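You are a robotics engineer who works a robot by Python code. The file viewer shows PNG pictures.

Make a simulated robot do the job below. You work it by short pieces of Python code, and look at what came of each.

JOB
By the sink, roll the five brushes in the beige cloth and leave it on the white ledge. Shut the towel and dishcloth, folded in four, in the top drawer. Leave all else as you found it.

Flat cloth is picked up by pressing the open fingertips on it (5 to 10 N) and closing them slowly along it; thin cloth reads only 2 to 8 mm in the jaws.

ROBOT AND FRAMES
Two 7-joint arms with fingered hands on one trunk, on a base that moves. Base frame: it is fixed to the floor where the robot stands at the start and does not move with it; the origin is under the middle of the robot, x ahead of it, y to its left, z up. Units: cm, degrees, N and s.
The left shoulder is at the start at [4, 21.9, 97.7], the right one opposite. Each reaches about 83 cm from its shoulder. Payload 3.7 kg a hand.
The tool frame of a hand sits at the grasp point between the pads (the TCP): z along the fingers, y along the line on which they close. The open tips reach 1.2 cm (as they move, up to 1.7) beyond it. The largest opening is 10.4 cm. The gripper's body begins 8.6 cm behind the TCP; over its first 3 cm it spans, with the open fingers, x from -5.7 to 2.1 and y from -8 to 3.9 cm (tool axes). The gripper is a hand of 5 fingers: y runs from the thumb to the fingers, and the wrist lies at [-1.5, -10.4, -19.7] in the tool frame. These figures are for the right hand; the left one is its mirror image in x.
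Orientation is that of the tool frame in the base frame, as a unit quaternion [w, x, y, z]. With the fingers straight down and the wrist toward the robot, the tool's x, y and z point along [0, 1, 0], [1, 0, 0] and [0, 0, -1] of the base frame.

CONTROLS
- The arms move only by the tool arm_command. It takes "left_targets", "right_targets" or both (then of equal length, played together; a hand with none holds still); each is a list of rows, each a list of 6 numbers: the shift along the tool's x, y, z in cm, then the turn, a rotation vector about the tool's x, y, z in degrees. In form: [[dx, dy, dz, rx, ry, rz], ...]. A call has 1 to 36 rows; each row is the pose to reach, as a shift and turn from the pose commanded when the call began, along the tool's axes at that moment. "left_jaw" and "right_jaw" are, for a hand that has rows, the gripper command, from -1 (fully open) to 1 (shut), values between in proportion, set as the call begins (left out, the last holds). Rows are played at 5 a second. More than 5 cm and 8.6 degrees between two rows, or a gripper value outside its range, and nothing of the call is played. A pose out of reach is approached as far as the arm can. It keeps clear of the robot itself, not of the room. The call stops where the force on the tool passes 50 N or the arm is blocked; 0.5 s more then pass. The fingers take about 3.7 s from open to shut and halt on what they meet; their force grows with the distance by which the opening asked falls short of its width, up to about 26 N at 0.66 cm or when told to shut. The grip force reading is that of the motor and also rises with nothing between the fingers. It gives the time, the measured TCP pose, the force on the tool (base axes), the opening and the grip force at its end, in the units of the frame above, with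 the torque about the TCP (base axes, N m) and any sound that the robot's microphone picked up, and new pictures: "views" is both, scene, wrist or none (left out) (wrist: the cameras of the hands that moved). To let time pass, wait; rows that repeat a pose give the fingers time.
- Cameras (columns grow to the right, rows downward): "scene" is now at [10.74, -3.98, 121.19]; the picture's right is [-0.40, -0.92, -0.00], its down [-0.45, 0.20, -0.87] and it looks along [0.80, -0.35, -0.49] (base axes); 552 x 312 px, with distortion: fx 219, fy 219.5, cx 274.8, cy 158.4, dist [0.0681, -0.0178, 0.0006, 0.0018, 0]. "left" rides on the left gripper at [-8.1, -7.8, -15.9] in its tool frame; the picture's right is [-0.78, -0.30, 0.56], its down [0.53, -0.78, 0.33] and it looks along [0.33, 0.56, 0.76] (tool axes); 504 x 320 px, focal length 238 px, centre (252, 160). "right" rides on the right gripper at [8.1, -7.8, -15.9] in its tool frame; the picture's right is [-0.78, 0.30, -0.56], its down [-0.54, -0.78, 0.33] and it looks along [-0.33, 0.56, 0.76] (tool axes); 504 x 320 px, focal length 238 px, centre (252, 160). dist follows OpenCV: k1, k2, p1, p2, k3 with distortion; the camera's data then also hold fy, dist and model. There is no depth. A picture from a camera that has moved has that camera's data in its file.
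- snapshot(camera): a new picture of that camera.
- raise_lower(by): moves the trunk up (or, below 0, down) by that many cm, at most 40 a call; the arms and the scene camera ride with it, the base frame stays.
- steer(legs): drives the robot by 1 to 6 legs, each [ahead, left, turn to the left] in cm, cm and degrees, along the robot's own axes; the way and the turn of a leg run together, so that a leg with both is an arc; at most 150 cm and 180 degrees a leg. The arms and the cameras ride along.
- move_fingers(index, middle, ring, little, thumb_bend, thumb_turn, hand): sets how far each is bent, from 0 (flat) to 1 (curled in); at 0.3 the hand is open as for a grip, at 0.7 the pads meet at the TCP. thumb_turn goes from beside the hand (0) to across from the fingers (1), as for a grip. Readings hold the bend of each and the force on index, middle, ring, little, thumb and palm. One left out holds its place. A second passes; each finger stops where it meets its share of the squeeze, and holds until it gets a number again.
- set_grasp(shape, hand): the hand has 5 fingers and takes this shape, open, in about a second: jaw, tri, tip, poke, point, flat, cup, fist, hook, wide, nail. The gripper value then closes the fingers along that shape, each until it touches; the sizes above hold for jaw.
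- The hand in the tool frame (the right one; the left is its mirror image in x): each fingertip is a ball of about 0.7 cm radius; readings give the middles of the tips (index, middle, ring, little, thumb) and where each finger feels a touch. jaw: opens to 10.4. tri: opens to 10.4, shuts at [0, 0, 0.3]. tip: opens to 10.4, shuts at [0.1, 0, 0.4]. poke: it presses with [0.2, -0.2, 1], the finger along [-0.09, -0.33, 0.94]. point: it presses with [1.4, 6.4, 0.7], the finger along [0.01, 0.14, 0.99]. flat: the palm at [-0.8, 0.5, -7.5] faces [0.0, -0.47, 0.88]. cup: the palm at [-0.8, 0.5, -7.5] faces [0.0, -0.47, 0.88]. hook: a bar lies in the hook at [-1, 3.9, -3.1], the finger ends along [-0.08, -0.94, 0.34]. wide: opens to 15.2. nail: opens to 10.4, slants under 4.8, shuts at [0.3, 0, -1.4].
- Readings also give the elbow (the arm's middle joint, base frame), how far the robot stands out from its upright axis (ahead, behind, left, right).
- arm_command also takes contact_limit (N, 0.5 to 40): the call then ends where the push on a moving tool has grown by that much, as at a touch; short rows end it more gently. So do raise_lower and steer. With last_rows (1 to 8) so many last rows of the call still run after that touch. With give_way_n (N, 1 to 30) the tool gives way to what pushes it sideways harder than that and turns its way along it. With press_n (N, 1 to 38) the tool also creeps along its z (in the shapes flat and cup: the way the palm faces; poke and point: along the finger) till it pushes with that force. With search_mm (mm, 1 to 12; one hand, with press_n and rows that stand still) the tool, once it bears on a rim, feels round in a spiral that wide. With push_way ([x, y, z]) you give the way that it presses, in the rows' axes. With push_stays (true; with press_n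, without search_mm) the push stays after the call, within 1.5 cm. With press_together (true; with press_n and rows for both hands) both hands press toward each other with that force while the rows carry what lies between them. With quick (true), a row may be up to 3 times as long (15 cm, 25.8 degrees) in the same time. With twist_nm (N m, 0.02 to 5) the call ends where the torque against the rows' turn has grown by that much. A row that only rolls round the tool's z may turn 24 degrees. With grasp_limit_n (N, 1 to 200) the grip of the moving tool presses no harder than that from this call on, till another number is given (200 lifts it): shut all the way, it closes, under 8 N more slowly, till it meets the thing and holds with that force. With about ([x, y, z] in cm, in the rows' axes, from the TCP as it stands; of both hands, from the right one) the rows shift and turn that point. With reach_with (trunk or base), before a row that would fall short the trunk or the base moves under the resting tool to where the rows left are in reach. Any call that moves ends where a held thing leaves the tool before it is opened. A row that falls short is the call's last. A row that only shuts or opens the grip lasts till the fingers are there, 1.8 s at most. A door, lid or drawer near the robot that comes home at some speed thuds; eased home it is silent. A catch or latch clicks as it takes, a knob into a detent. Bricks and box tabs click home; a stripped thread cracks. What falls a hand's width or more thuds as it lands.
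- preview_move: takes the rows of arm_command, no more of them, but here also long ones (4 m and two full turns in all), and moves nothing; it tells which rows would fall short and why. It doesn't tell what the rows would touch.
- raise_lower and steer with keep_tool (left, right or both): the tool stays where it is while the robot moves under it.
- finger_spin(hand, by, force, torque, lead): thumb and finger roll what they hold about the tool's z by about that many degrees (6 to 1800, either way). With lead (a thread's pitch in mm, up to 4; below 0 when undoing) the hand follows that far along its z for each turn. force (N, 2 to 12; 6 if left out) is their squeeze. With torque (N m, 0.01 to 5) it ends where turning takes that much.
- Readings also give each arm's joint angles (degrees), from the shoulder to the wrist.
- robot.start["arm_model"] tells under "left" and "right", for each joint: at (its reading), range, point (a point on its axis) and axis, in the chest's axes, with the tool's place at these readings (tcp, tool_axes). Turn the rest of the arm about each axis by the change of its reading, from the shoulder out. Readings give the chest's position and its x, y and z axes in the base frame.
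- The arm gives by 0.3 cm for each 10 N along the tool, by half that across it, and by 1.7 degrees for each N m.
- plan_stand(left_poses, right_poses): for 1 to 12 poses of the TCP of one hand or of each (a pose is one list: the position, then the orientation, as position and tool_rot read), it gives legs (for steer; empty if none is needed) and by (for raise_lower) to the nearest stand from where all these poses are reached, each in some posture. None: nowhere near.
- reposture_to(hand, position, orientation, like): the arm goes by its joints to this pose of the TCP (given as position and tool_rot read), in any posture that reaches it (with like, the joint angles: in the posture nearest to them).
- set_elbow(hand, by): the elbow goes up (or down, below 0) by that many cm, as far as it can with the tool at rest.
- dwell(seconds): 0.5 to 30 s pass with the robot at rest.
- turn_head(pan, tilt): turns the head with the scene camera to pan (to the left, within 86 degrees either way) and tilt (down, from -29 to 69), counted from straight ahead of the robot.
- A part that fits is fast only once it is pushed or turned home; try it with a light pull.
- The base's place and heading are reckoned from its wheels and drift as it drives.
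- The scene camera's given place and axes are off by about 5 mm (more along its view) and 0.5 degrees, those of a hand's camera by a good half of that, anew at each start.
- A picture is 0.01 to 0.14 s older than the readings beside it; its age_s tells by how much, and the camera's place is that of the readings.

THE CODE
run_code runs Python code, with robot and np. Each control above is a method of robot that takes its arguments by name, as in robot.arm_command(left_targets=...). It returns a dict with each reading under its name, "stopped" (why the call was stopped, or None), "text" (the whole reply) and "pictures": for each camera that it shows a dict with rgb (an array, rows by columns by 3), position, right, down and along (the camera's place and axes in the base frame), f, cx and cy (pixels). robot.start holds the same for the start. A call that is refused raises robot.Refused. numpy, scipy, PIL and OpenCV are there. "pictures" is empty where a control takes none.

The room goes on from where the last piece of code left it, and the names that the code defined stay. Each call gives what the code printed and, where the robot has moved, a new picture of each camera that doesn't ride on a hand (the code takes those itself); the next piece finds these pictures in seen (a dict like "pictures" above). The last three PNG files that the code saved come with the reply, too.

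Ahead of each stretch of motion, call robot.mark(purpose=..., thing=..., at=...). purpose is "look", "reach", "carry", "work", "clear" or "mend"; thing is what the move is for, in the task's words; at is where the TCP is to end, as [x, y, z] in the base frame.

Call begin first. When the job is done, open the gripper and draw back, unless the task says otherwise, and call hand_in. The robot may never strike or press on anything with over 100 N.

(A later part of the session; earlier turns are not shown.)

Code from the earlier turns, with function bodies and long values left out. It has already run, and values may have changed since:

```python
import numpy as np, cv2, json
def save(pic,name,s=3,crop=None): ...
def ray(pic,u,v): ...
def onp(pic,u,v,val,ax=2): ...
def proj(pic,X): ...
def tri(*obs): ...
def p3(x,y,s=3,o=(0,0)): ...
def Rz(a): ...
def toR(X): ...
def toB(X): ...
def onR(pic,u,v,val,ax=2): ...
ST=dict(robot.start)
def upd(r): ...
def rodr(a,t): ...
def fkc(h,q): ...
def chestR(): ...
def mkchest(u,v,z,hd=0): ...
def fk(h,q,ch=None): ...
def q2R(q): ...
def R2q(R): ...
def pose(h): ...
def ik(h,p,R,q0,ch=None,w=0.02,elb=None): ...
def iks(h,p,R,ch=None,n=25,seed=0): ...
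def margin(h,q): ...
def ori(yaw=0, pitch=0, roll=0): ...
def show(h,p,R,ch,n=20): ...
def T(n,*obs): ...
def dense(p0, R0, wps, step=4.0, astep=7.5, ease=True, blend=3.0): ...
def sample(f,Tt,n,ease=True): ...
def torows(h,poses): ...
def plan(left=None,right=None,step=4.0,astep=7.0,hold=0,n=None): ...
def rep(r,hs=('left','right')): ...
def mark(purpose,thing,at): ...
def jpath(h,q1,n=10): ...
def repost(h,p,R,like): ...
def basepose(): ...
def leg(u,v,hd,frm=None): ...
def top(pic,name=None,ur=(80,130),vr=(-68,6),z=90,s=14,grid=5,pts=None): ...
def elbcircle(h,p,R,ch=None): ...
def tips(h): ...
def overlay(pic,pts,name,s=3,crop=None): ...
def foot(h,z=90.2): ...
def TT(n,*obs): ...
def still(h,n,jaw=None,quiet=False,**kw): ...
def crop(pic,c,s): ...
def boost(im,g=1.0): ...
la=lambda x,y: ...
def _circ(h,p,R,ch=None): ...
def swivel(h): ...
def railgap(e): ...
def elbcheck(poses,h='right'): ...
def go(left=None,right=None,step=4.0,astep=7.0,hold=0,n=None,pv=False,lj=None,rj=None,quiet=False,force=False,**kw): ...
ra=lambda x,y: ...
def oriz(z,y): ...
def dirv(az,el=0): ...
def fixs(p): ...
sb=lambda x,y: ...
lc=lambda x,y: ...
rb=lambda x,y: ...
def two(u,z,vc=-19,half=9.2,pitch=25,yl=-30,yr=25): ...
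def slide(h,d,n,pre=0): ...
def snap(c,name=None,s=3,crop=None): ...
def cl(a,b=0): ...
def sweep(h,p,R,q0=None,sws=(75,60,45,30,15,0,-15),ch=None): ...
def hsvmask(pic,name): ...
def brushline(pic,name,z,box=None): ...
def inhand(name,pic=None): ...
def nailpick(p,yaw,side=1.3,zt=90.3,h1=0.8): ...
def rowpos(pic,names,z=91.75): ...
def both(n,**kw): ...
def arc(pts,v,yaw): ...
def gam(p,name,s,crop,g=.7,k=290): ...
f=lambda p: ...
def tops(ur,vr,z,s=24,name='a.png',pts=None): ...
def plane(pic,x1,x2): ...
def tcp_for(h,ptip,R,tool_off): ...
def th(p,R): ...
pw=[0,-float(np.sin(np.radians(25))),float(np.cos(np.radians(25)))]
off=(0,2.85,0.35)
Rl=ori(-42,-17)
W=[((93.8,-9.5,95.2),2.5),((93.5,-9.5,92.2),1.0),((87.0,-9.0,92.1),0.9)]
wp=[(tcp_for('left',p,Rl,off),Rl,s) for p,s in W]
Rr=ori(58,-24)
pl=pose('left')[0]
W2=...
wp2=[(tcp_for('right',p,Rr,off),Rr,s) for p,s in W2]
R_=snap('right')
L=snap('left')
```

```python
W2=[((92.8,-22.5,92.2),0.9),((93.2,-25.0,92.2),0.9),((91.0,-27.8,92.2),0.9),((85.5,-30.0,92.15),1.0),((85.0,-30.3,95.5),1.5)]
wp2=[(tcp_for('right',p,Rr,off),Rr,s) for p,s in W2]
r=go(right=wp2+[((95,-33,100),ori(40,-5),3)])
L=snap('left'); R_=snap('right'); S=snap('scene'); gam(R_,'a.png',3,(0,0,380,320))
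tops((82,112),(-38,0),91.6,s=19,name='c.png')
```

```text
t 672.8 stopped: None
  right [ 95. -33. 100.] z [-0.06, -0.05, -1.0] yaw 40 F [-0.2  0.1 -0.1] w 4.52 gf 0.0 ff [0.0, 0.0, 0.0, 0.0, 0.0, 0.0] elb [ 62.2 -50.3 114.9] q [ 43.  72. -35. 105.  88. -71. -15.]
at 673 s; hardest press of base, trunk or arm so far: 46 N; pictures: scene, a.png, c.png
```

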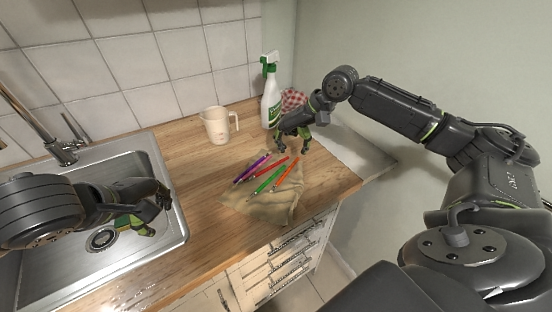

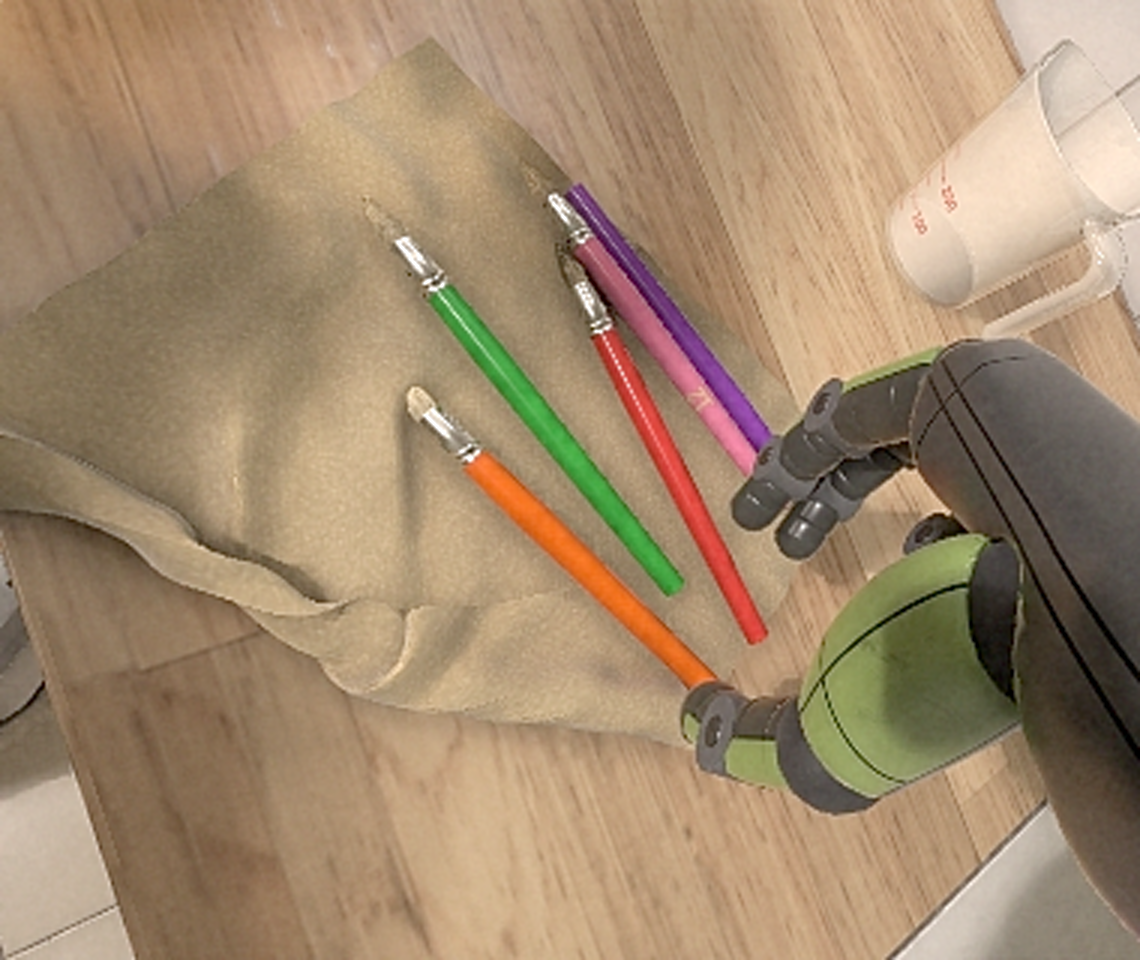

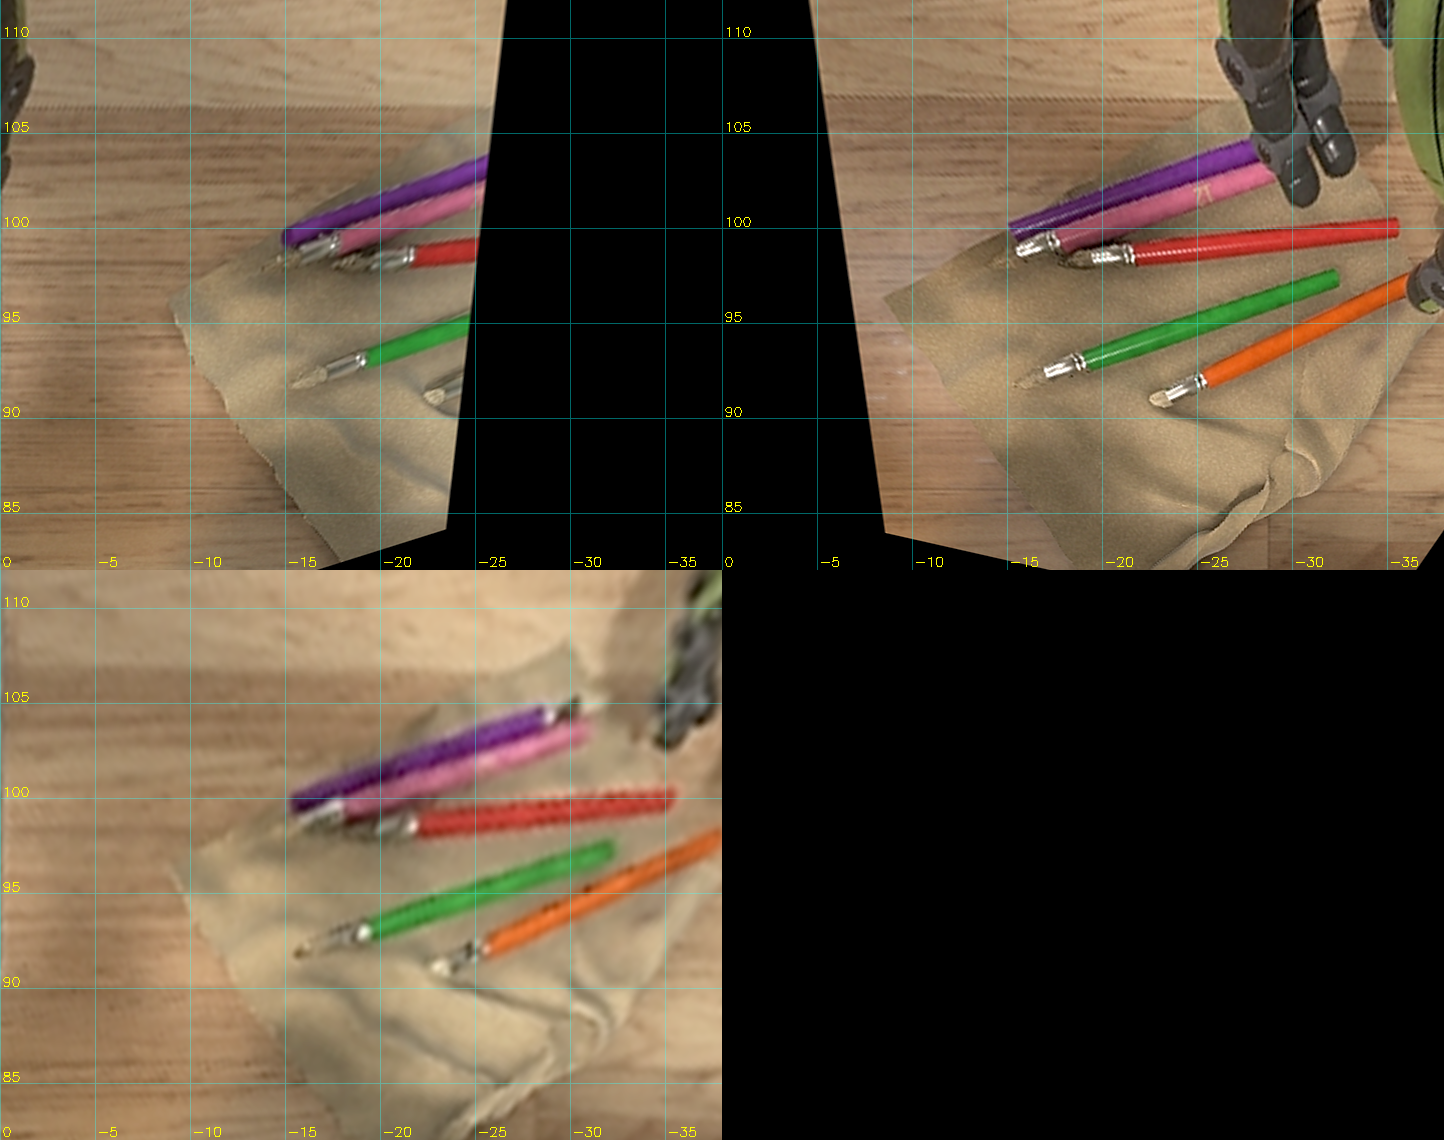

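```python
RL=ori(-20,25); RR=ori(15,25)
a_l,a_r=np.array([95.6,-11.3]),np.array([106.2,-28.2])
b_l,b_r=np.array([109.0,-8.4]),np.array([109.4,-28.2])
mark('mend','beige cloth',th((*b_r,92),RR))
r=go(left=[(th((*a_l,96),RL),RL),(th((*a_l,92.4),RL),RL,1.3)],right=[(th((*a_r,96),RR),RR),(th((*a_r,92.4),RR),RR,1.3)],lj=0.8,rj=0.8,hold=1)
L=snap('left'); R_=snap('right')
gam(L,'a.png',4,(160,120,410,320)); gam(R_,'b.png',4,(100,100,350,300))
```

```text
t 676.0 stopped: None
  left [ 96.7 -11.6  93.4] z [0.4, -0.15, -0.91] yaw -20 F [-1.4  0.3 -0.8] w 0.86 gf 0.0 ff [0.0, 0.0, 0.0, 0.0, 0.1, 0.0] elb [ 82.8  25.2 109.9] q [ 68.   7. -97. 104.   4. -78.  89.]
  right [107.3 -27.8  93.3] z [0.41, 0.11, -0.91] yaw 15 F [-0.5  0.2  1. ] w 1.08 gf 0.0 ff [0.0, 0.0, 0.0, 0.0, 0.0, 0.1] elb [ 63.6 -45.9 105.5] q [ 26.  55. -32. 102.  40. -35.  22.]
at 676 s; hardest press of base, trunk or arm so far: 46 N; pictures: scene, a.png, b.png
```

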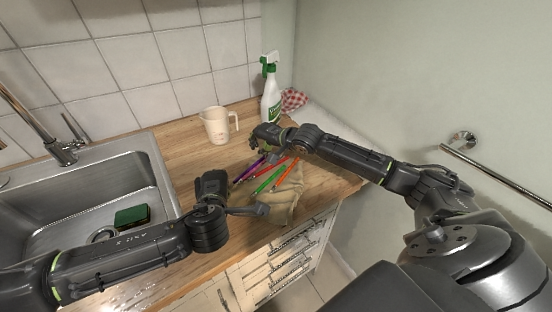

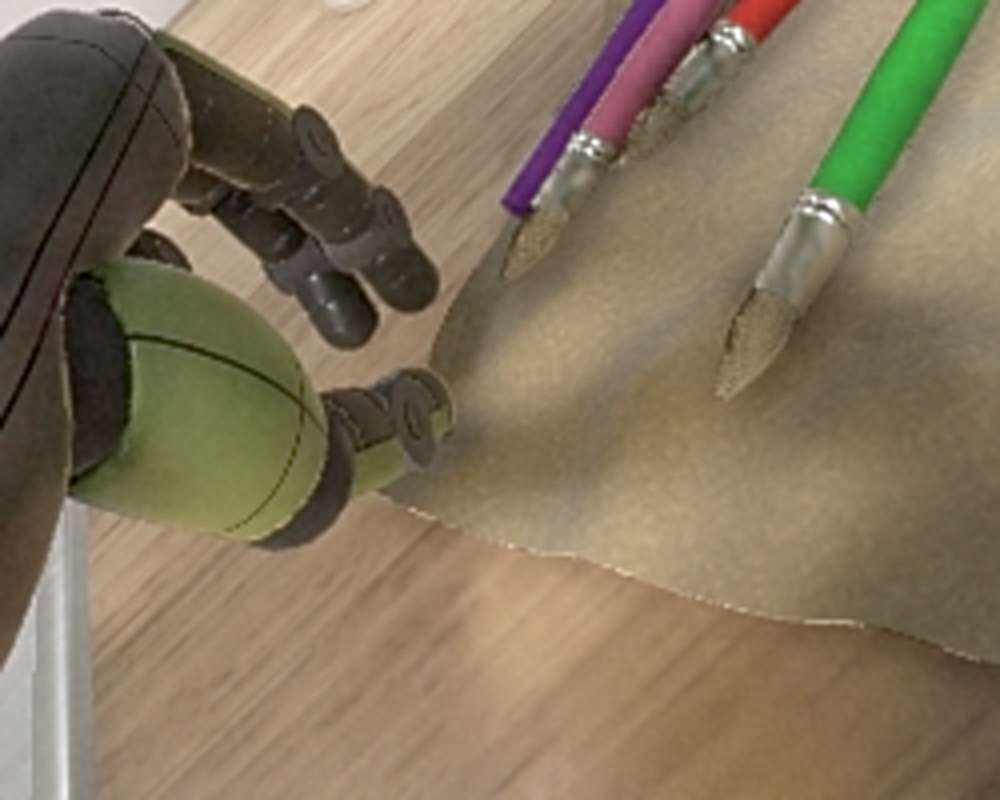

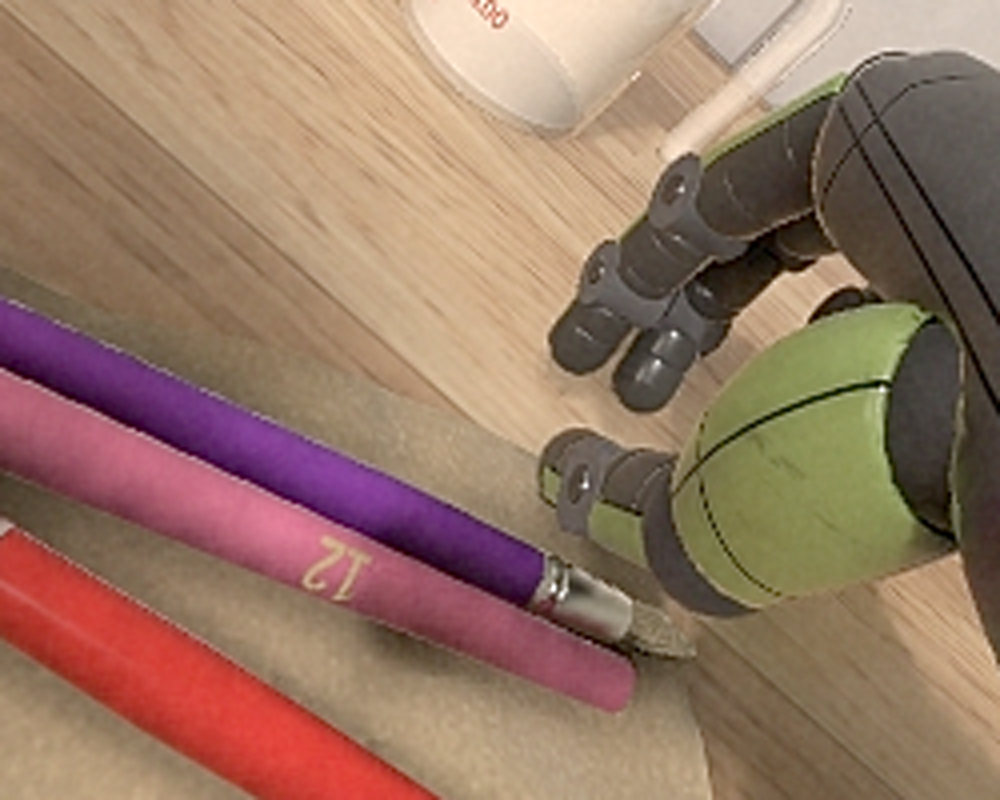

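```python
r=go(left=[(pose('left')[0]+[0,0,-0.6],RL,0.4)],right=[(pose('right')[0]+[-0.25,0,-0.5],RR,0.4)],quiet=True)
r=both(3,press_n=4,push_way=pw); rep(r)
n=14
dl=np.r_[b_l-tips('left')[4][:2],0]; dr=np.r_[b_r-tips('right')[4][:2],0]
r=upd(robot.arm_command(left_targets=slide('left',dl,n),right_targets=slide('right',dr,n),press_n=4,push_way=pw)); rep(r)
pr=pose('right')[0]
r=go(right=[(pr+[-1,0,3.5],RR,1.5),((101,-25,99),ori(15,5),3),((97,-25,99),ori(10,0),3)],quiet=True)
upd(robot.set_grasp(shape='nail',hand='right'))
L=snap('left'); R_=snap('right'); S=snap('scene')
gam(R_,'a.png',2,(0,0,504,320))
tops((82,114),(-38,0),91.6,s=18,name='c.png')
```

```text
t 677.9 stopped: None
  left [ 96.6 -11.6  92.5] z [0.4, -0.15, -0.91] yaw -20 F [-2.6  1.4  3.7] w 1.04 gf 0.0 ff [0.0, 0.0, 0.1, 0.1, 2.8, 0.0] elb [ 82.6  25.2 109.3] q [ 67.   7. -98. 103.   3. -77.  89.]
  right [106.9 -27.8  92.6] z [0.41, 0.1, -0.91] yaw 15 F [-0.7  0.2  3.1] w 1.1 gf 0.1 ff [0.1, 0.0, 0.1, 0.1, 0.1, 0.0] elb [ 63.2 -45.8 105.1] q [ 25.  55. -32. 102.  38. -35.  23.]
t 681.1 stopped: None
  left [109.7  -8.8  92.7] z [0.4, -0.15, -0.91] yaw -20 F [-3.  -0.2  3.5] w 0.88 gf 0.1 ff [0.0, 0.0, 0.0, 0.0, 3.6, 0.2] elb [ 83.3  26.1 111.1] q [ 70.   8. -92.  80.  10. -54.  79.]
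  right [110.4 -28.   92.7] z [0.41, 0.11, -0.91] yaw 15 F [-1.3  0.1  4.5] w 1.08 gf 0.0 ff [0.0, 0.1, 0.0, 0.0, 0.5, 0.1] elb [ 66.1 -44.4 105. ] q [ 32.  51. -36.  94.  42. -34.  17.]
at 685 s; hardest press of base, trunk or arm so far: 46 N; pictures: scene, a.png, c.png
```

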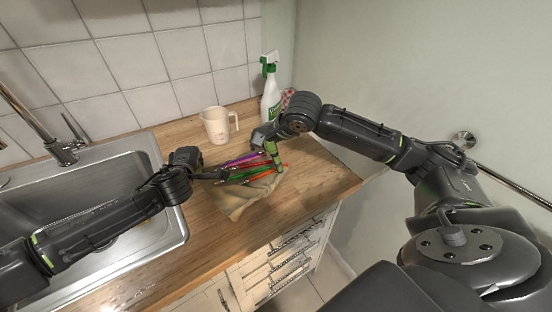

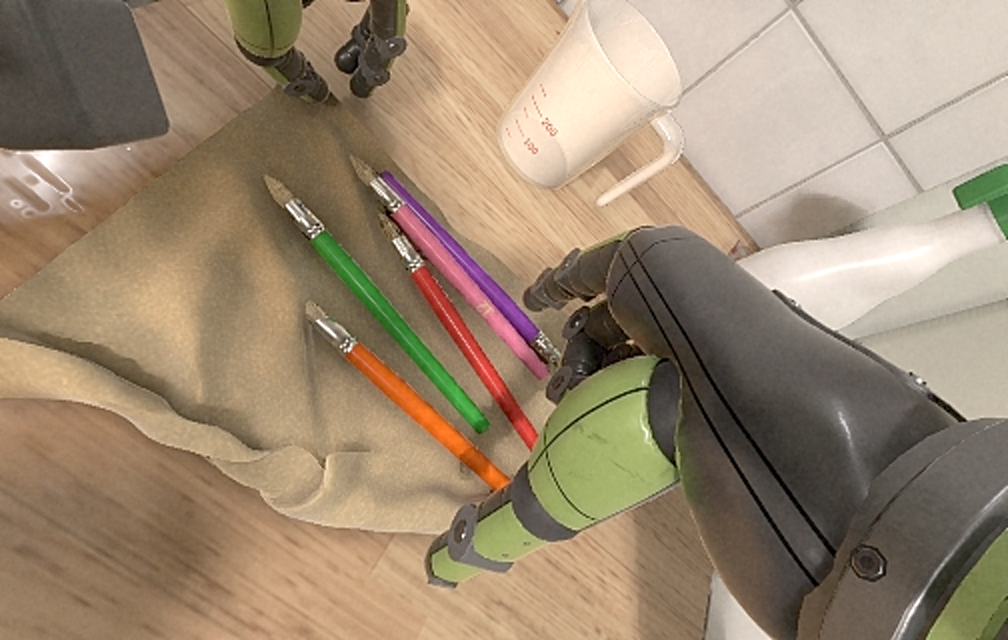

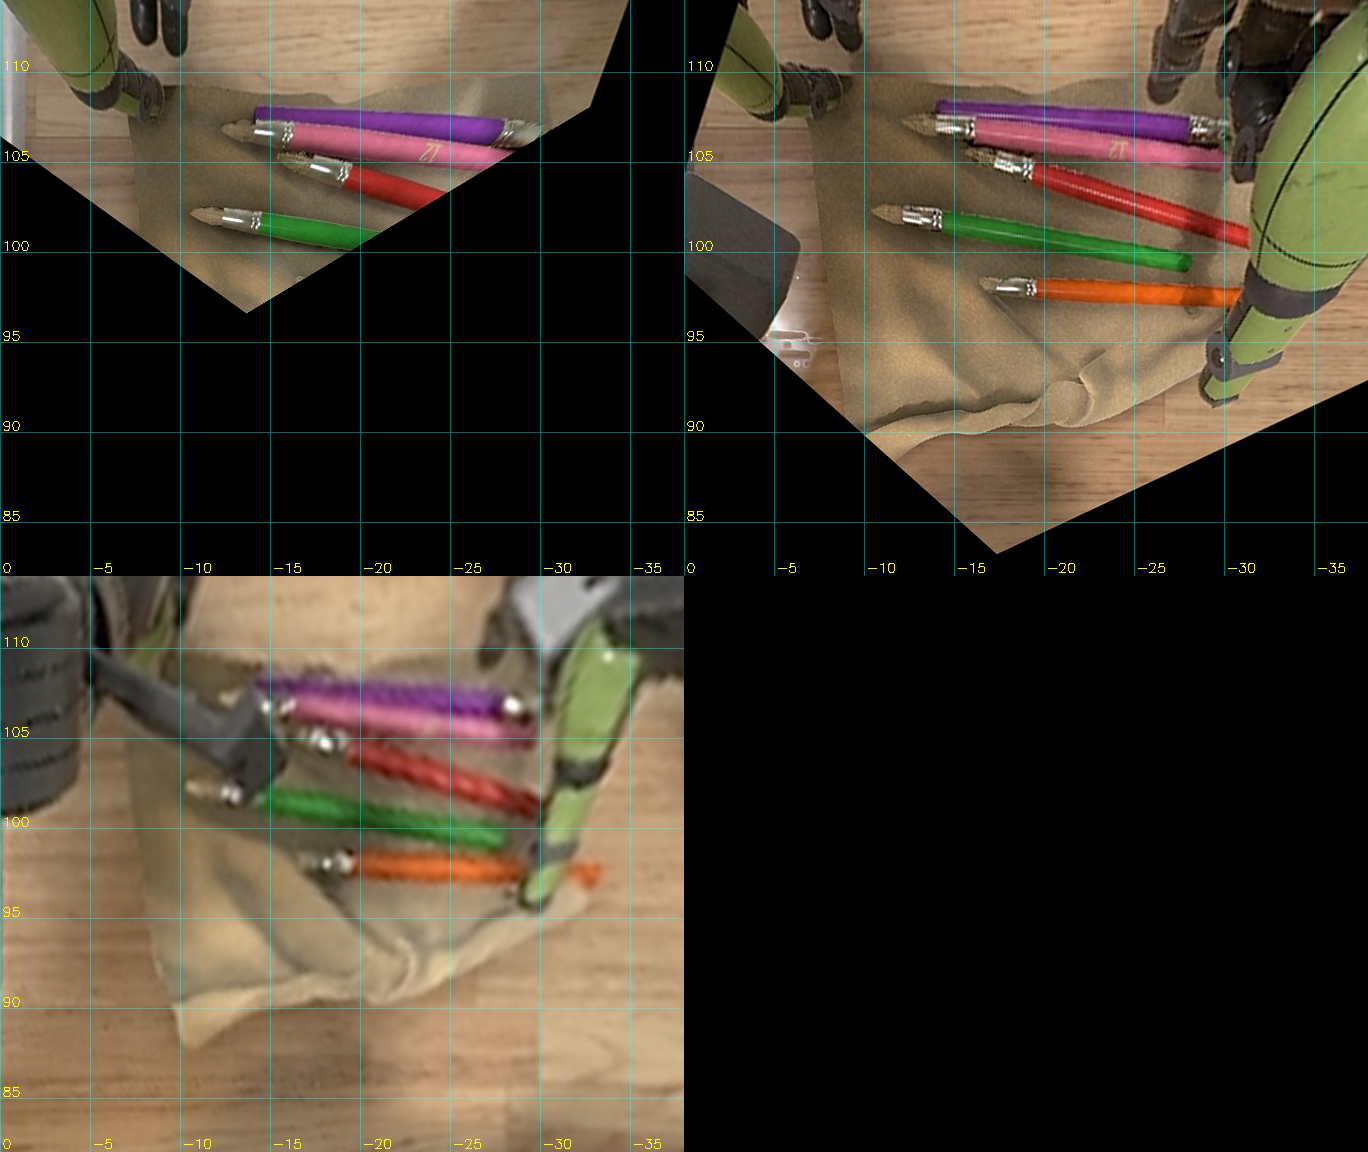

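```python
import colorsys
def bline(pic,hue,z,tol=12,smin=0.55,vmin=0.2,roi=None):
    import cv2
    hsv=cv2.cvtColor(np.ascontiguousarray(pic['rgb']).astype(np.uint8),cv2.COLOR_RGB2HSV_FULL).astype(float)
    dh=np.abs((hsv[...,0]*360/256-hue+180)%360-180)
    m=((dh<tol)&(hsv[...,1]>smin*255)&(hsv[...,2]>vmin*255)).astype(np.uint8)
    m=cv2.morphologyEx(m,cv2.MORPH_CLOSE,np.ones((3,3),np.uint8))
    n,lab,st,_=cv2.connectedComponentsWithStats(m); k=1+np.argmax(st[1:,4])
    ys,xs=np.nonzero(lab==k); idx=np.linspace(0,len(xs)-1,min(500,len(xs))).astype(int)
    Pq=np.array([onR(pic,xs[i],ys[i],z) for i in idx])[:,:2]
    c=Pq.mean(0); d=np.linalg.svd(Pq-c)[2][0]; d=d*np.sign(d[1]); s=(Pq-c)@d
    return c+s.min()*d,c+s.max()*d,float(np.degrees(np.arctan2(d[1],d[0]))-90)
HUE=dict(orange=(22,9,0.8),red=(0,9,0.65),green=(125,25,0.55),pink=(335,12,0.35),purple=(280,20,0.5))
def brushes(pic,z=91.9):
    o={}
    for k,(h,t,s) in HUE.items():
        try: a,b,y=bline(pic,h,z,t,s); o[k]=(a,b,y); print(k,a.round(1),b.round(1),round(y))
        except Exception as e: print(k,'none')
    return o
B=brushes(R_)
mark('mend','orange brush',(97.9,-22.5,92.5))
upd(robot.set_grasp(shape='tri',hand='right'))
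r=go(right=[((97.9,-22.5,97),ori(-2,0)),((97.85,-22.5,94.3),ori(-2,0),1.2)],rj=0.6,n=12)
R_=snap('right'); B=brushes(R_); gam(R_,'a.png',4,(110,90,360,300))
```

```text
orange [ 97.3 -30.7] [ 97.8 -19.6] -3
red [100.6 -31.2] [104.2 -19.4] -17
green [ 99.2 -27.9] [101.5 -14.4] -10
pink [105.3 -27.6] [107.3 -16.3] -10
purple [106.6 -27.8] [107.9 -14.3] -6
t 688.3 stopped: None
  right [ 97.9 -22.5  94.3] z [-0.0, 0.0, -1.0] yaw -2 F [-0.   0.3  0.2] w 1.92 gf 0.0 ff [0.0, 0.0, 0.0, 0.0, 0.0, 0.1] elb [ 68.  -44.2 106.3] q [ 39.  51. -41. 119.  37. -84.  50.]
orange [ 97.9 -25. ] [ 97.7 -19.5] 2
red [103.3 -22.2] [104.2 -19.3] -18
green [100.3 -22. ] [101.5 -14.4] -9
pink [106.3 -23.4] [107.2 -16.3] -7
purple [107.1 -23.6] [107.8 -14.3] -5
at 688 s; hardest press of base, trunk or arm so far: 46 N; pictures: scene, a.png
```

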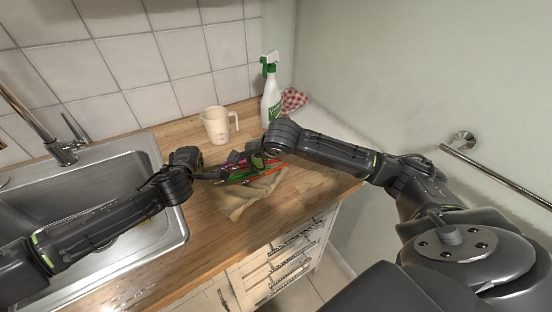

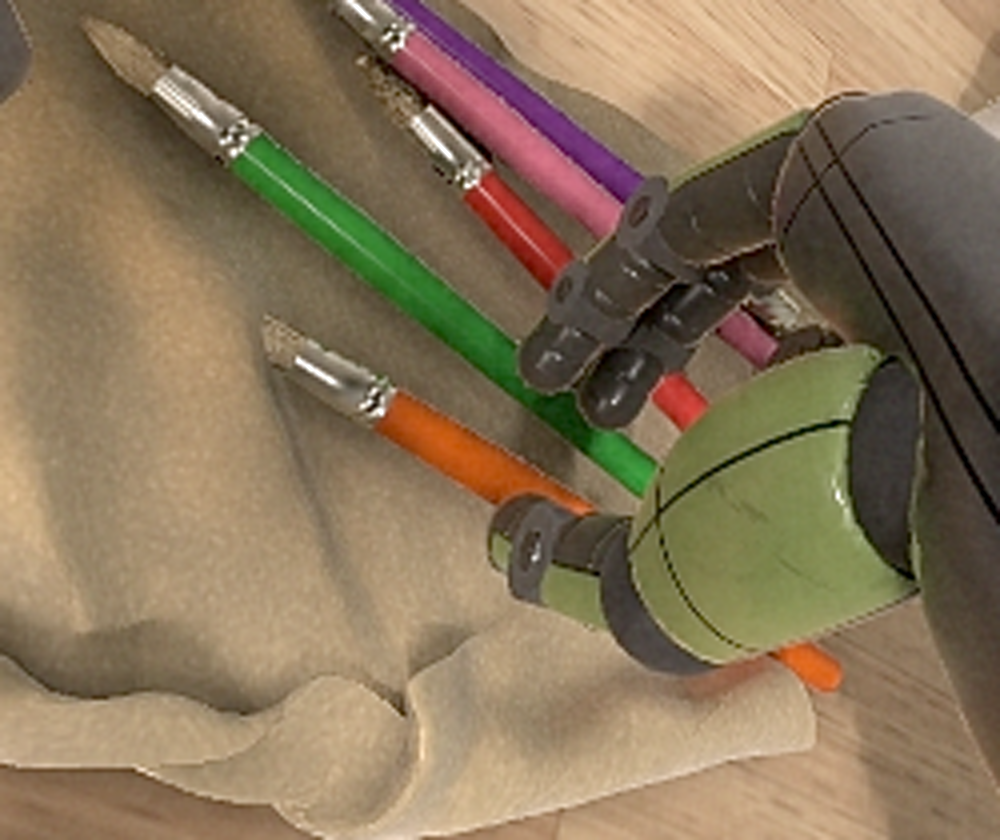

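```python
R0=ori(-2,0)
r=go(right=[((97.5,-22.5,93.5),R0,0.7),((97.5,-22.5,92.4),R0,0.4)],contact_limit=2.0)
r=upd(robot.arm_command(right_targets=slide('right',(0.25,0,0),3)+slide('right',(0.25,0,0),1)*2,right_jaw=1,grasp_limit_n=6)); rep(r,['right'])
p=pose('right')[0]
if ST['right_grip_width']>0.55:
    r=go(right=[(p+[0,-0.9,0.5],R0,0.4),(p+[0,-0.9,1.5],R0,0.5)])
R_=snap('right'); gam(R_,'a.png',4,(110,90,360,300))
```

```text
t 690.3 stopped: stopped in row 6 (right hand): the force on the tool changed by as much as was asked; the commanded pose now lies on the row's line, as far along as the tool got
  right [ 97.5 -22.6  92.5] z [0.0, -0.01, -1.0] yaw -2 F [ 0.  -0.1  0.3] w 1.92 gf 0.0 ff [0.0, 0.0, 0.0, 0.0, 0.0, 0.0] elb [ 67.2 -44.3 105.7] q [ 36.  51. -42. 119.  34. -82.  50.]
t 692.0 stopped: None
  right [ 97.7 -22.5  92.7] z [0.0, -0.01, -1.0] yaw -2 F [ 0.4 -0.5  3.7] w 0.16 gf 5.0 ff [2.3, 2.6, 0.0, 0.0, 4.9, 0.0] elb [ 67.5 -44.2 105.7] q [ 37.  51. -42. 118.  34. -82.  50.]
at 692 s; hardest press of base, trunk or arm so far: 46 N; pictures: scene, a.png
```

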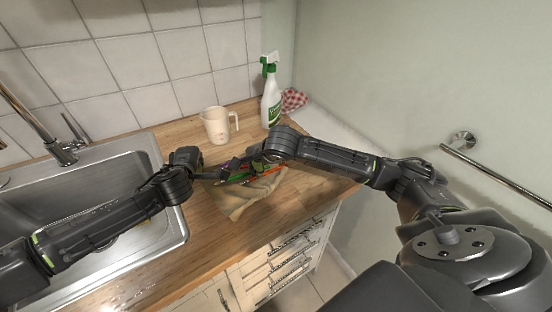

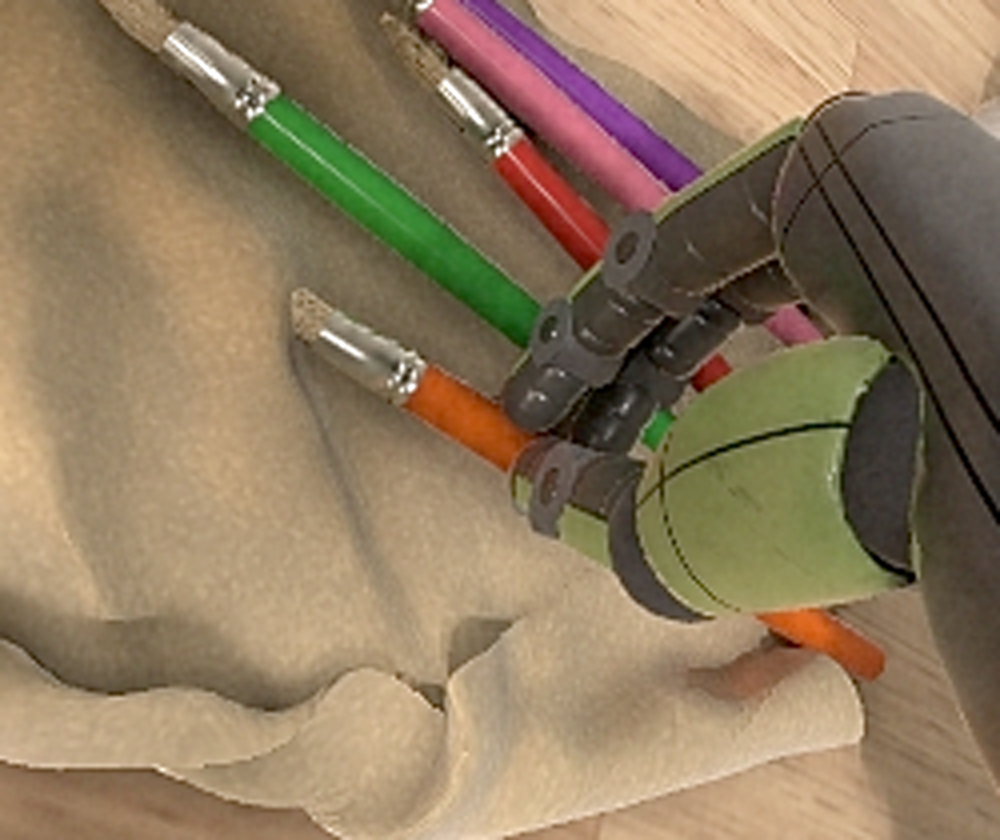

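```python
p=pose('right')[0]
mark('mend','orange brush',(97.4,-23.5,90.4))
r=still('right',2,jaw=0.6,quiet=True)
r=go(right=[(p+[0,0,2.5],R0,1.2),((97.5,-23.8,96.0),R0,1.5)],quiet=True)
upd(robot.set_grasp(shape='nail',hand='right'))
r=go(right=[((97.3,-23.8,95.5),R0),((97.3,-23.8,92.6),R0,1.0)],rj=0.58,n=13)
print(tips('right')[[0,4]])
R_=snap('right'); B=brushes(R_,91.75); overlay(R_,[[*tips('right')[0][:2],91.75],[*tips('right')[4][:2],91.75]],'a.png',4,(110,90,360,300))
```

```text
t 699.5 stopped: None
  right [ 97.4 -23.8  92.5] z [-0.0, 0.0, -1.0] yaw -2 F [-0.4 -0.2  0. ] w 2.26 gf 0.2 ff [0.0, 0.1, 0.0, 0.1, 0.2, 0.0] elb [ 66.3 -45.1 106.1] q [ 35.  53. -40. 119.  36. -80.  50.]
[[ 99.2 -23.6  94. ]
 [ 95.4 -23.6  94.1]]
orange [ 97.8 -27.4] [ 97.8 -19.5] 0
red [102.8 -24.5] [104.3 -19.4] -17
green [100.5 -24.1] [101.3 -14.2] -4
pink [106.1 -25.3] [107.4 -16.3] -8
purple [107.1 -25.8] [108.  -15.2] -5
at 700 s; hardest press of base, trunk or arm so far: 46 N; pictures: scene, a.png
```

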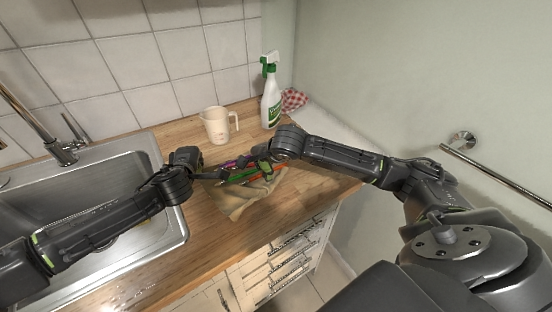

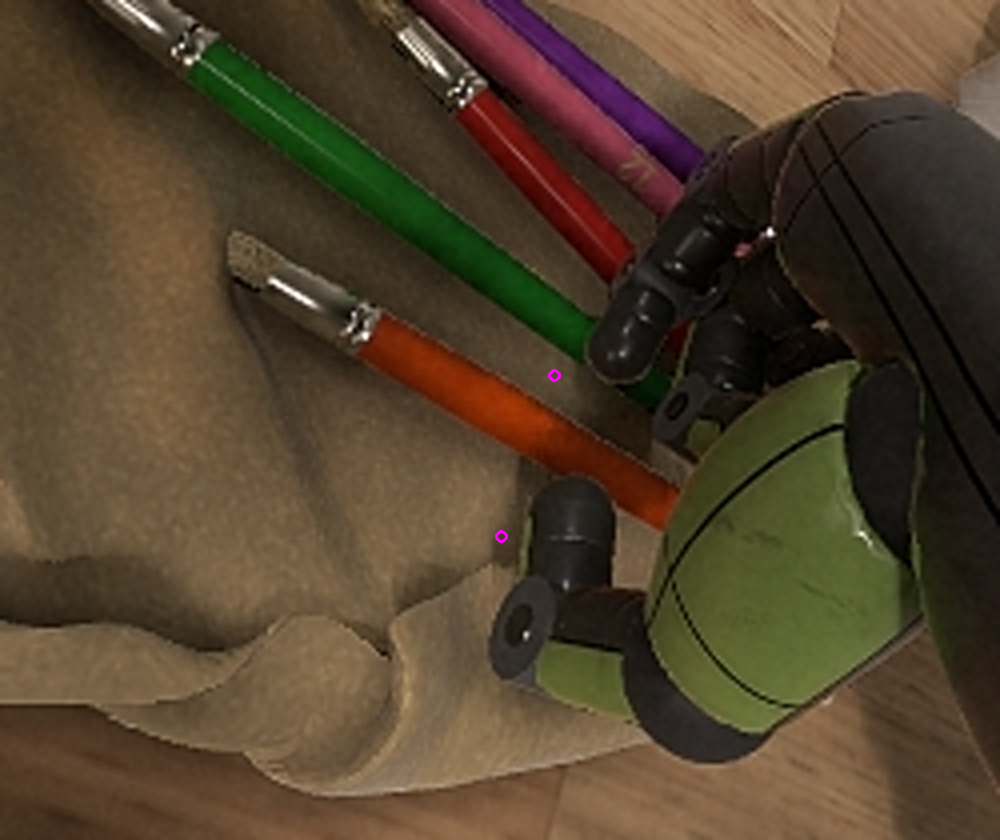

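```python
r=go(right=[((97.35,-23.8,91.1),R0,0.7),((97.35,-23.8,90.0),R0,0.4)],contact_limit=2.5,quiet=True)
r=still('right',3,press_n=3,quiet=True); print(pose('right')[0],ST['right_finger forces'])
r=upd(robot.arm_command(right_targets=slide('right',(0.35,0,0),3)+slide('right',(0.35,0,0),1)*2,right_jaw=1,grasp_limit_n=5,press_n=2.5)); rep(r,['right'])
p=pose('right')[0]
if ST['right_grip_width']>0.5:
    r=go(right=[(p+[0,-0.2,0.6],R0,0.5),(p+[0,-1.0,1.2],R0,0.5),(p+[0,-1.0,2.2],R0,0.6)])
R_=snap('right'); gam(R_,'a.png',4,(110,90,360,300))
```

```text
t 701.1 stopped: stopped in row 5 (right hand): the force on the tool changed by as much as was asked; the commanded pose now lies on the row's line, as far along as the tool got
  right [ 97.4 -23.8  91. ] z [0.0, 0.0, -1.0] yaw -2 F [0.4 0.1 0.9] w 2.28 gf 0.1 ff [0.6, 0.1, 0.1, 0.0, 0.0, 0.0] elb [ 65.9 -44.8 105.6] q [ 33.  53. -41. 118.  34. -78.  50.]
[ 97.4 -23.8  91. ] [4.1, 0.1, 0.1, 0.1, 0.1, 0.0]
t 703.9 stopped: None
  right [ 97.7 -23.8  91. ] z [0.0, -0.0, -1.0] yaw -2 F [-0.1 -0.2  2. ] w 0.62 gf 5.0 ff [5.0, 0.0, 0.0, 0.0, 3.2, 0.0] elb [ 66.1 -44.7 105.5] q [ 34.  52. -41. 117.  34. -78.  49.]
t 705.0 stopped: stopped in row 4 (right hand): the held thing left the tool; the commanded pose is now the measured one
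  right [ 97.7 -24.6  92.2] z [0.0, -0.0, -1.0] yaw -2 F [ 0.3  0.6 -0.4] w 0.0 gf 1.6 ff [0.0, 0.0, 0.0, 0.0, 0.1, 0.0] elb [ 66.  -45.2 106.2] q [ 34.  54. -40. 117.  36. -78.  48.]
at 705 s; hardest press of base, trunk or arm so far: 46 N; pictures: scene, a.png
```

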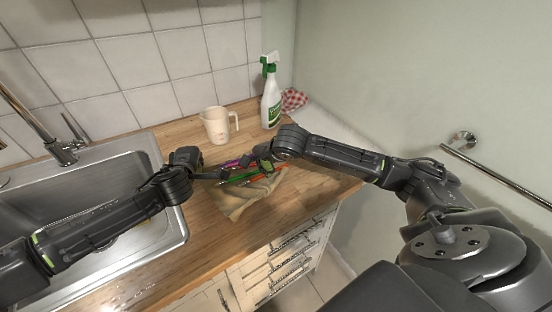

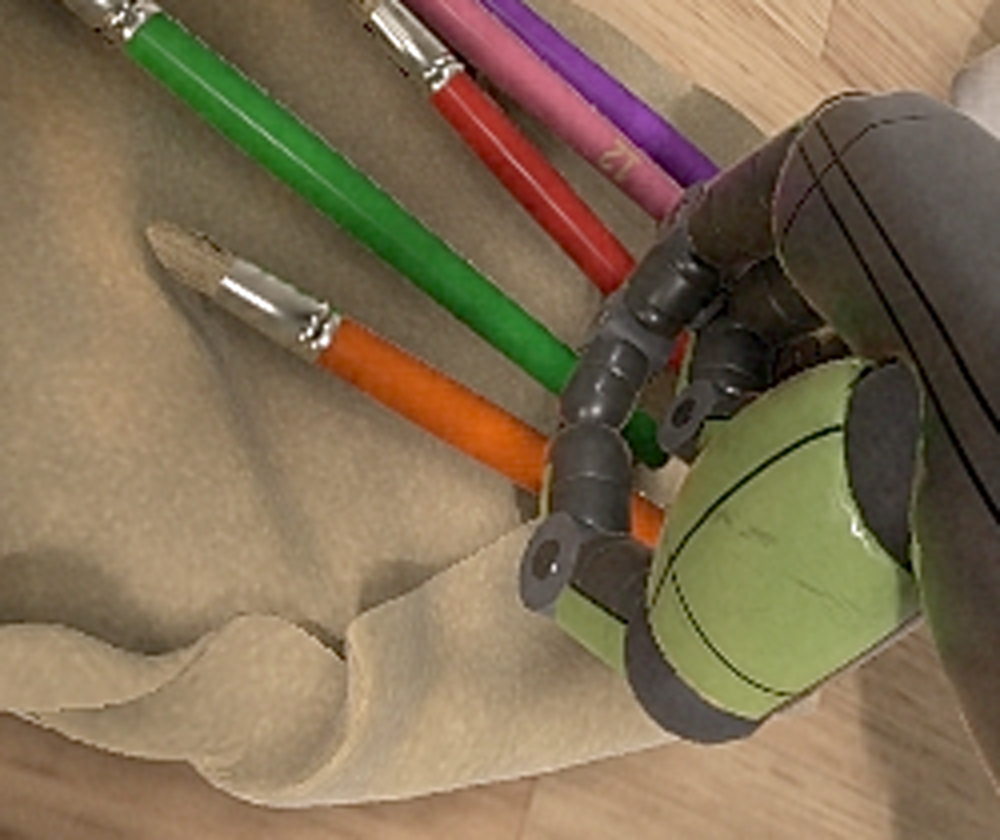

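```python
B=brushes(R_,91.75)
mark('mend','orange brush',(97.8,-23,90.4))
r=go(right=[((97.3,-23.2,92.7),R0,0.3)],rj=0.58,n=4,quiet=True)
r=go(right=[((97.25,-23.0,91.15),R0,0.6),((98.35,-23.0,91.0),R0,0.5),((98.3,-23.0,90.55),R0,0.3),((97.9,-23.0,90.1),R0,0.25)],contact_limit=3)
R_=snap('right'); gam(R_,'a.png',4,(110,90,360,300))
```

```text
orange [ 97.4 -24.7] [ 97.5 -19.6] -2
red [102.5 -25.2] [104.4 -19.4] -18
green [ 99.6 -24.6] [101.2 -13.9] -8
pink [106.1 -25.6] [107.4 -16.2] -8
purple [107.  -26.7] [108.  -14.9] -5
t 708.7 stopped: stopped in row 7 (right hand): the force on the tool changed by as much as was asked; the commanded pose now lies on the row's line, as far along as the tool got
  right [ 98.3 -23.   91.2] z [0.0, 0.0, -1.0] yaw -2 F [-0.7  0.5  2.4] w 2.18 gf 0.1 ff [2.0, 0.0, 0.0, 0.1, 0.1, 0.1] elb [ 66.9 -44.  105.1] q [ 35.  50. -42. 116.  33. -79.  49.]
at 709 s; hardest press of base, trunk or arm so far: 46 N; pictures: scene, a.png
```

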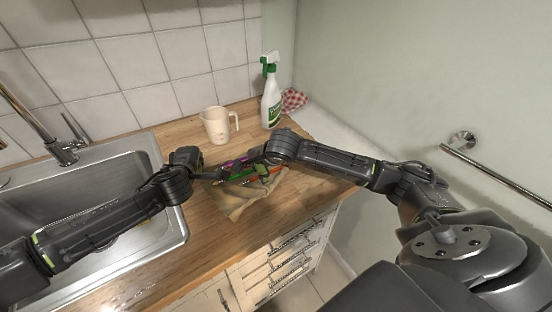

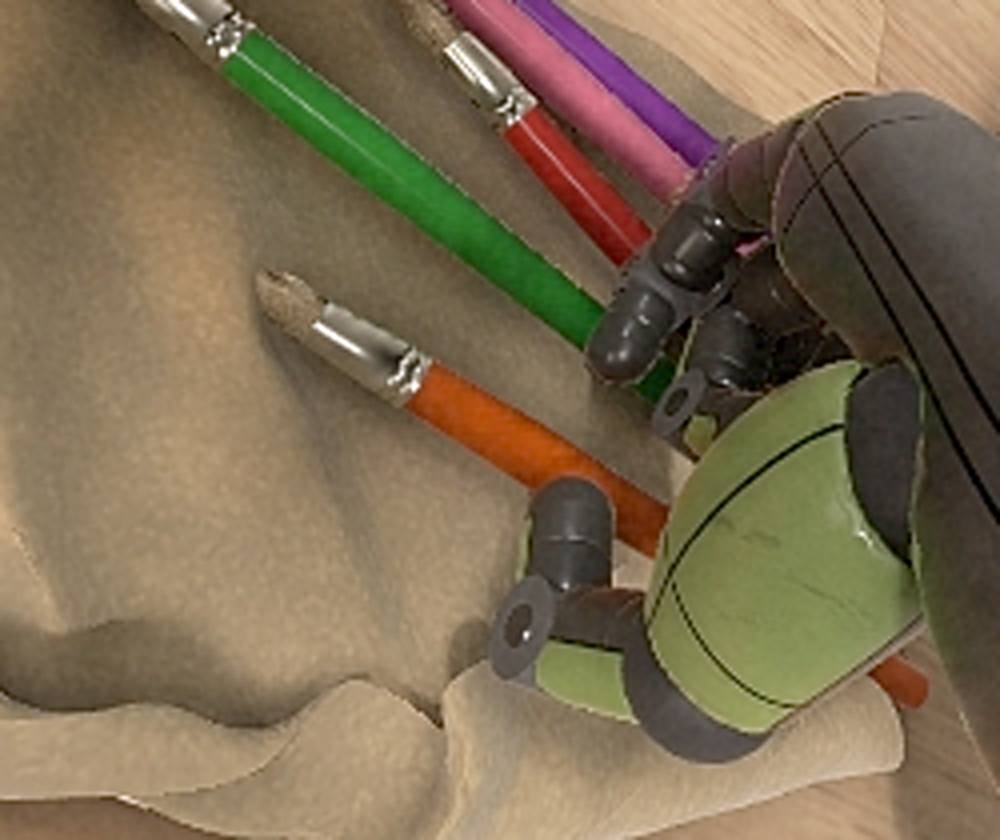

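```python
r=go(right=[((97.3,-22.6,91.2),R0,0.5),((96.7,-22.4,90.75),R0,0.4),((96.2,-22.3,90.55),R0,0.4)],rj=0.62,quiet=True)
r=still('right',2,press_n=2.5,quiet=True); print(pose('right')[0],ST['right_finger forces'],ST['right_mean force'])
R_=snap('right'); gam(R_,'b.png',4,(110,90,360,300))
if pose('right')[0][2]<90.7:
    r=upd(robot.arm_command(right_targets=slide('right',(0.3,0,0),2)+slide('right',(0.3,0,0),1)*3,right_jaw=1,grasp_limit_n=5,press_n=2.5)); rep(r,['right'])
    p=pose('right')[0]
    if ST['right_grip_width']>0.5: r=go(right=[(p+[0,0,1.8],R0,0.6)])
R_=snap('right'); gam(R_,'a.png',4,(110,90,360,300))
```

```text
[ 96.3 -22.2  91. ] [5.6, 0.1, 0.0, 0.0, 0.0, 0.0] [-0.12, 0.04, 6.49]
at 713 s; hardest press of base, trunk or arm so far: 46 N; pictures: scene, b.png, a.png
```

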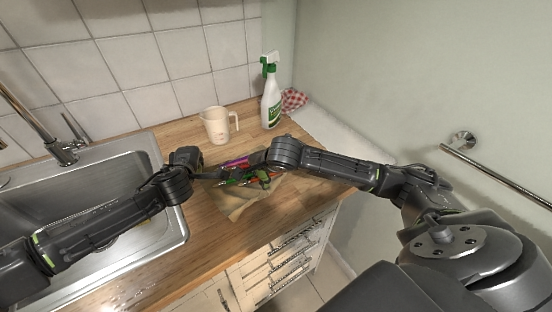

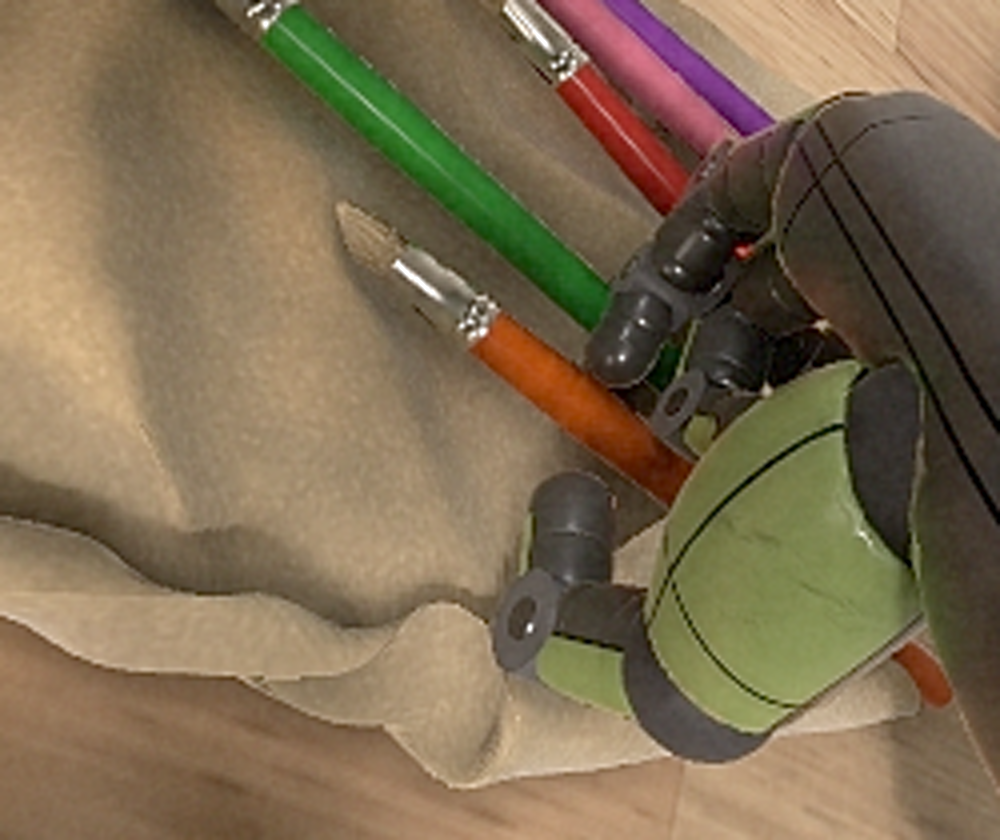

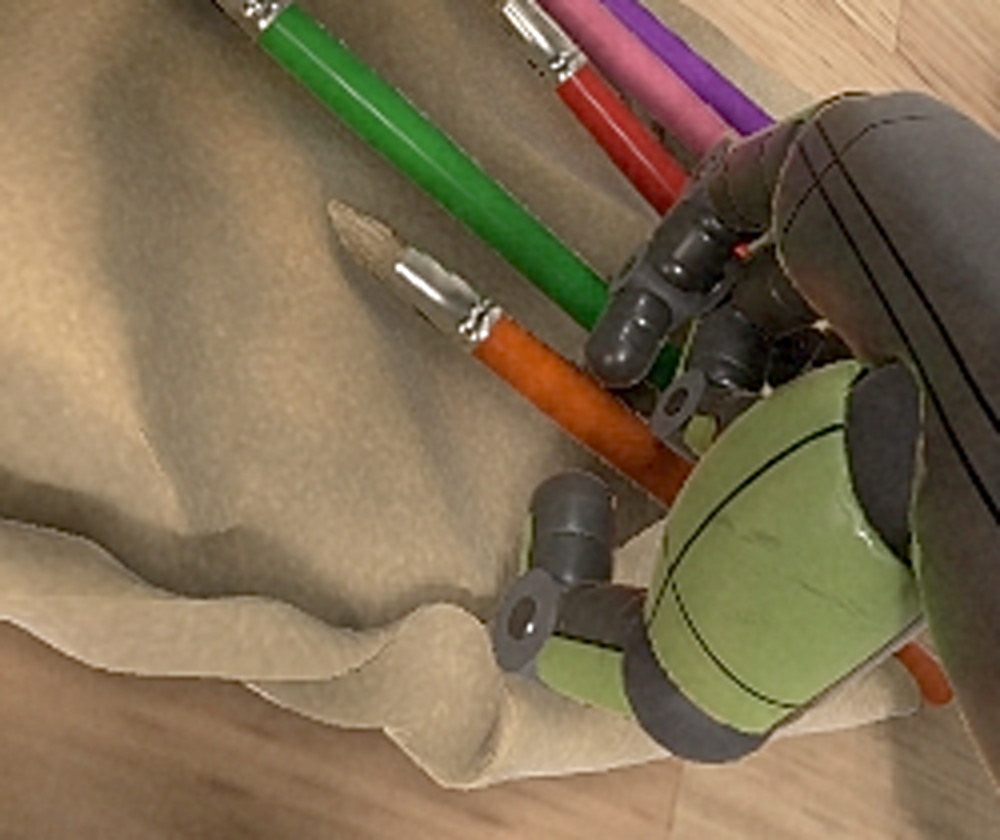

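```python
p=pose('right')[0]
mark('mend','brushes',(98,-35,96))
r=go(right=[(p+[0,0,3.5],R0,1.2),((98,-33,97.5),ori(15,0),3)],quiet=True)
upd(robot.set_grasp(shape='tri',hand='right'))
L=snap('left'); R_=snap('right'); S=snap('scene')
gam(R_,'a.png',3,(0,0,380,320)); B=brushes(R_,91.75)
top(R_,'b.png',(86,112),(-38,-4),91.7,28); print(toR(ST['right_elbow']))
```

```text
orange [ 95.4 -33.4] [ 97.5 -19.5] -8
red [100.1 -32.4] [104.6 -19.1] -19
green [ 98.5 -27. ] [101.1 -13.1] -10
pink [105.4 -28.3] [107.5 -16. ] -10
purple [106.7 -27.8] [108.1 -14.6] -6
[ 62.2 -49.6 112.2]
at 717 s; hardest press of base, trunk or arm so far: 46 N; pictures: scene, a.png, b.png
```

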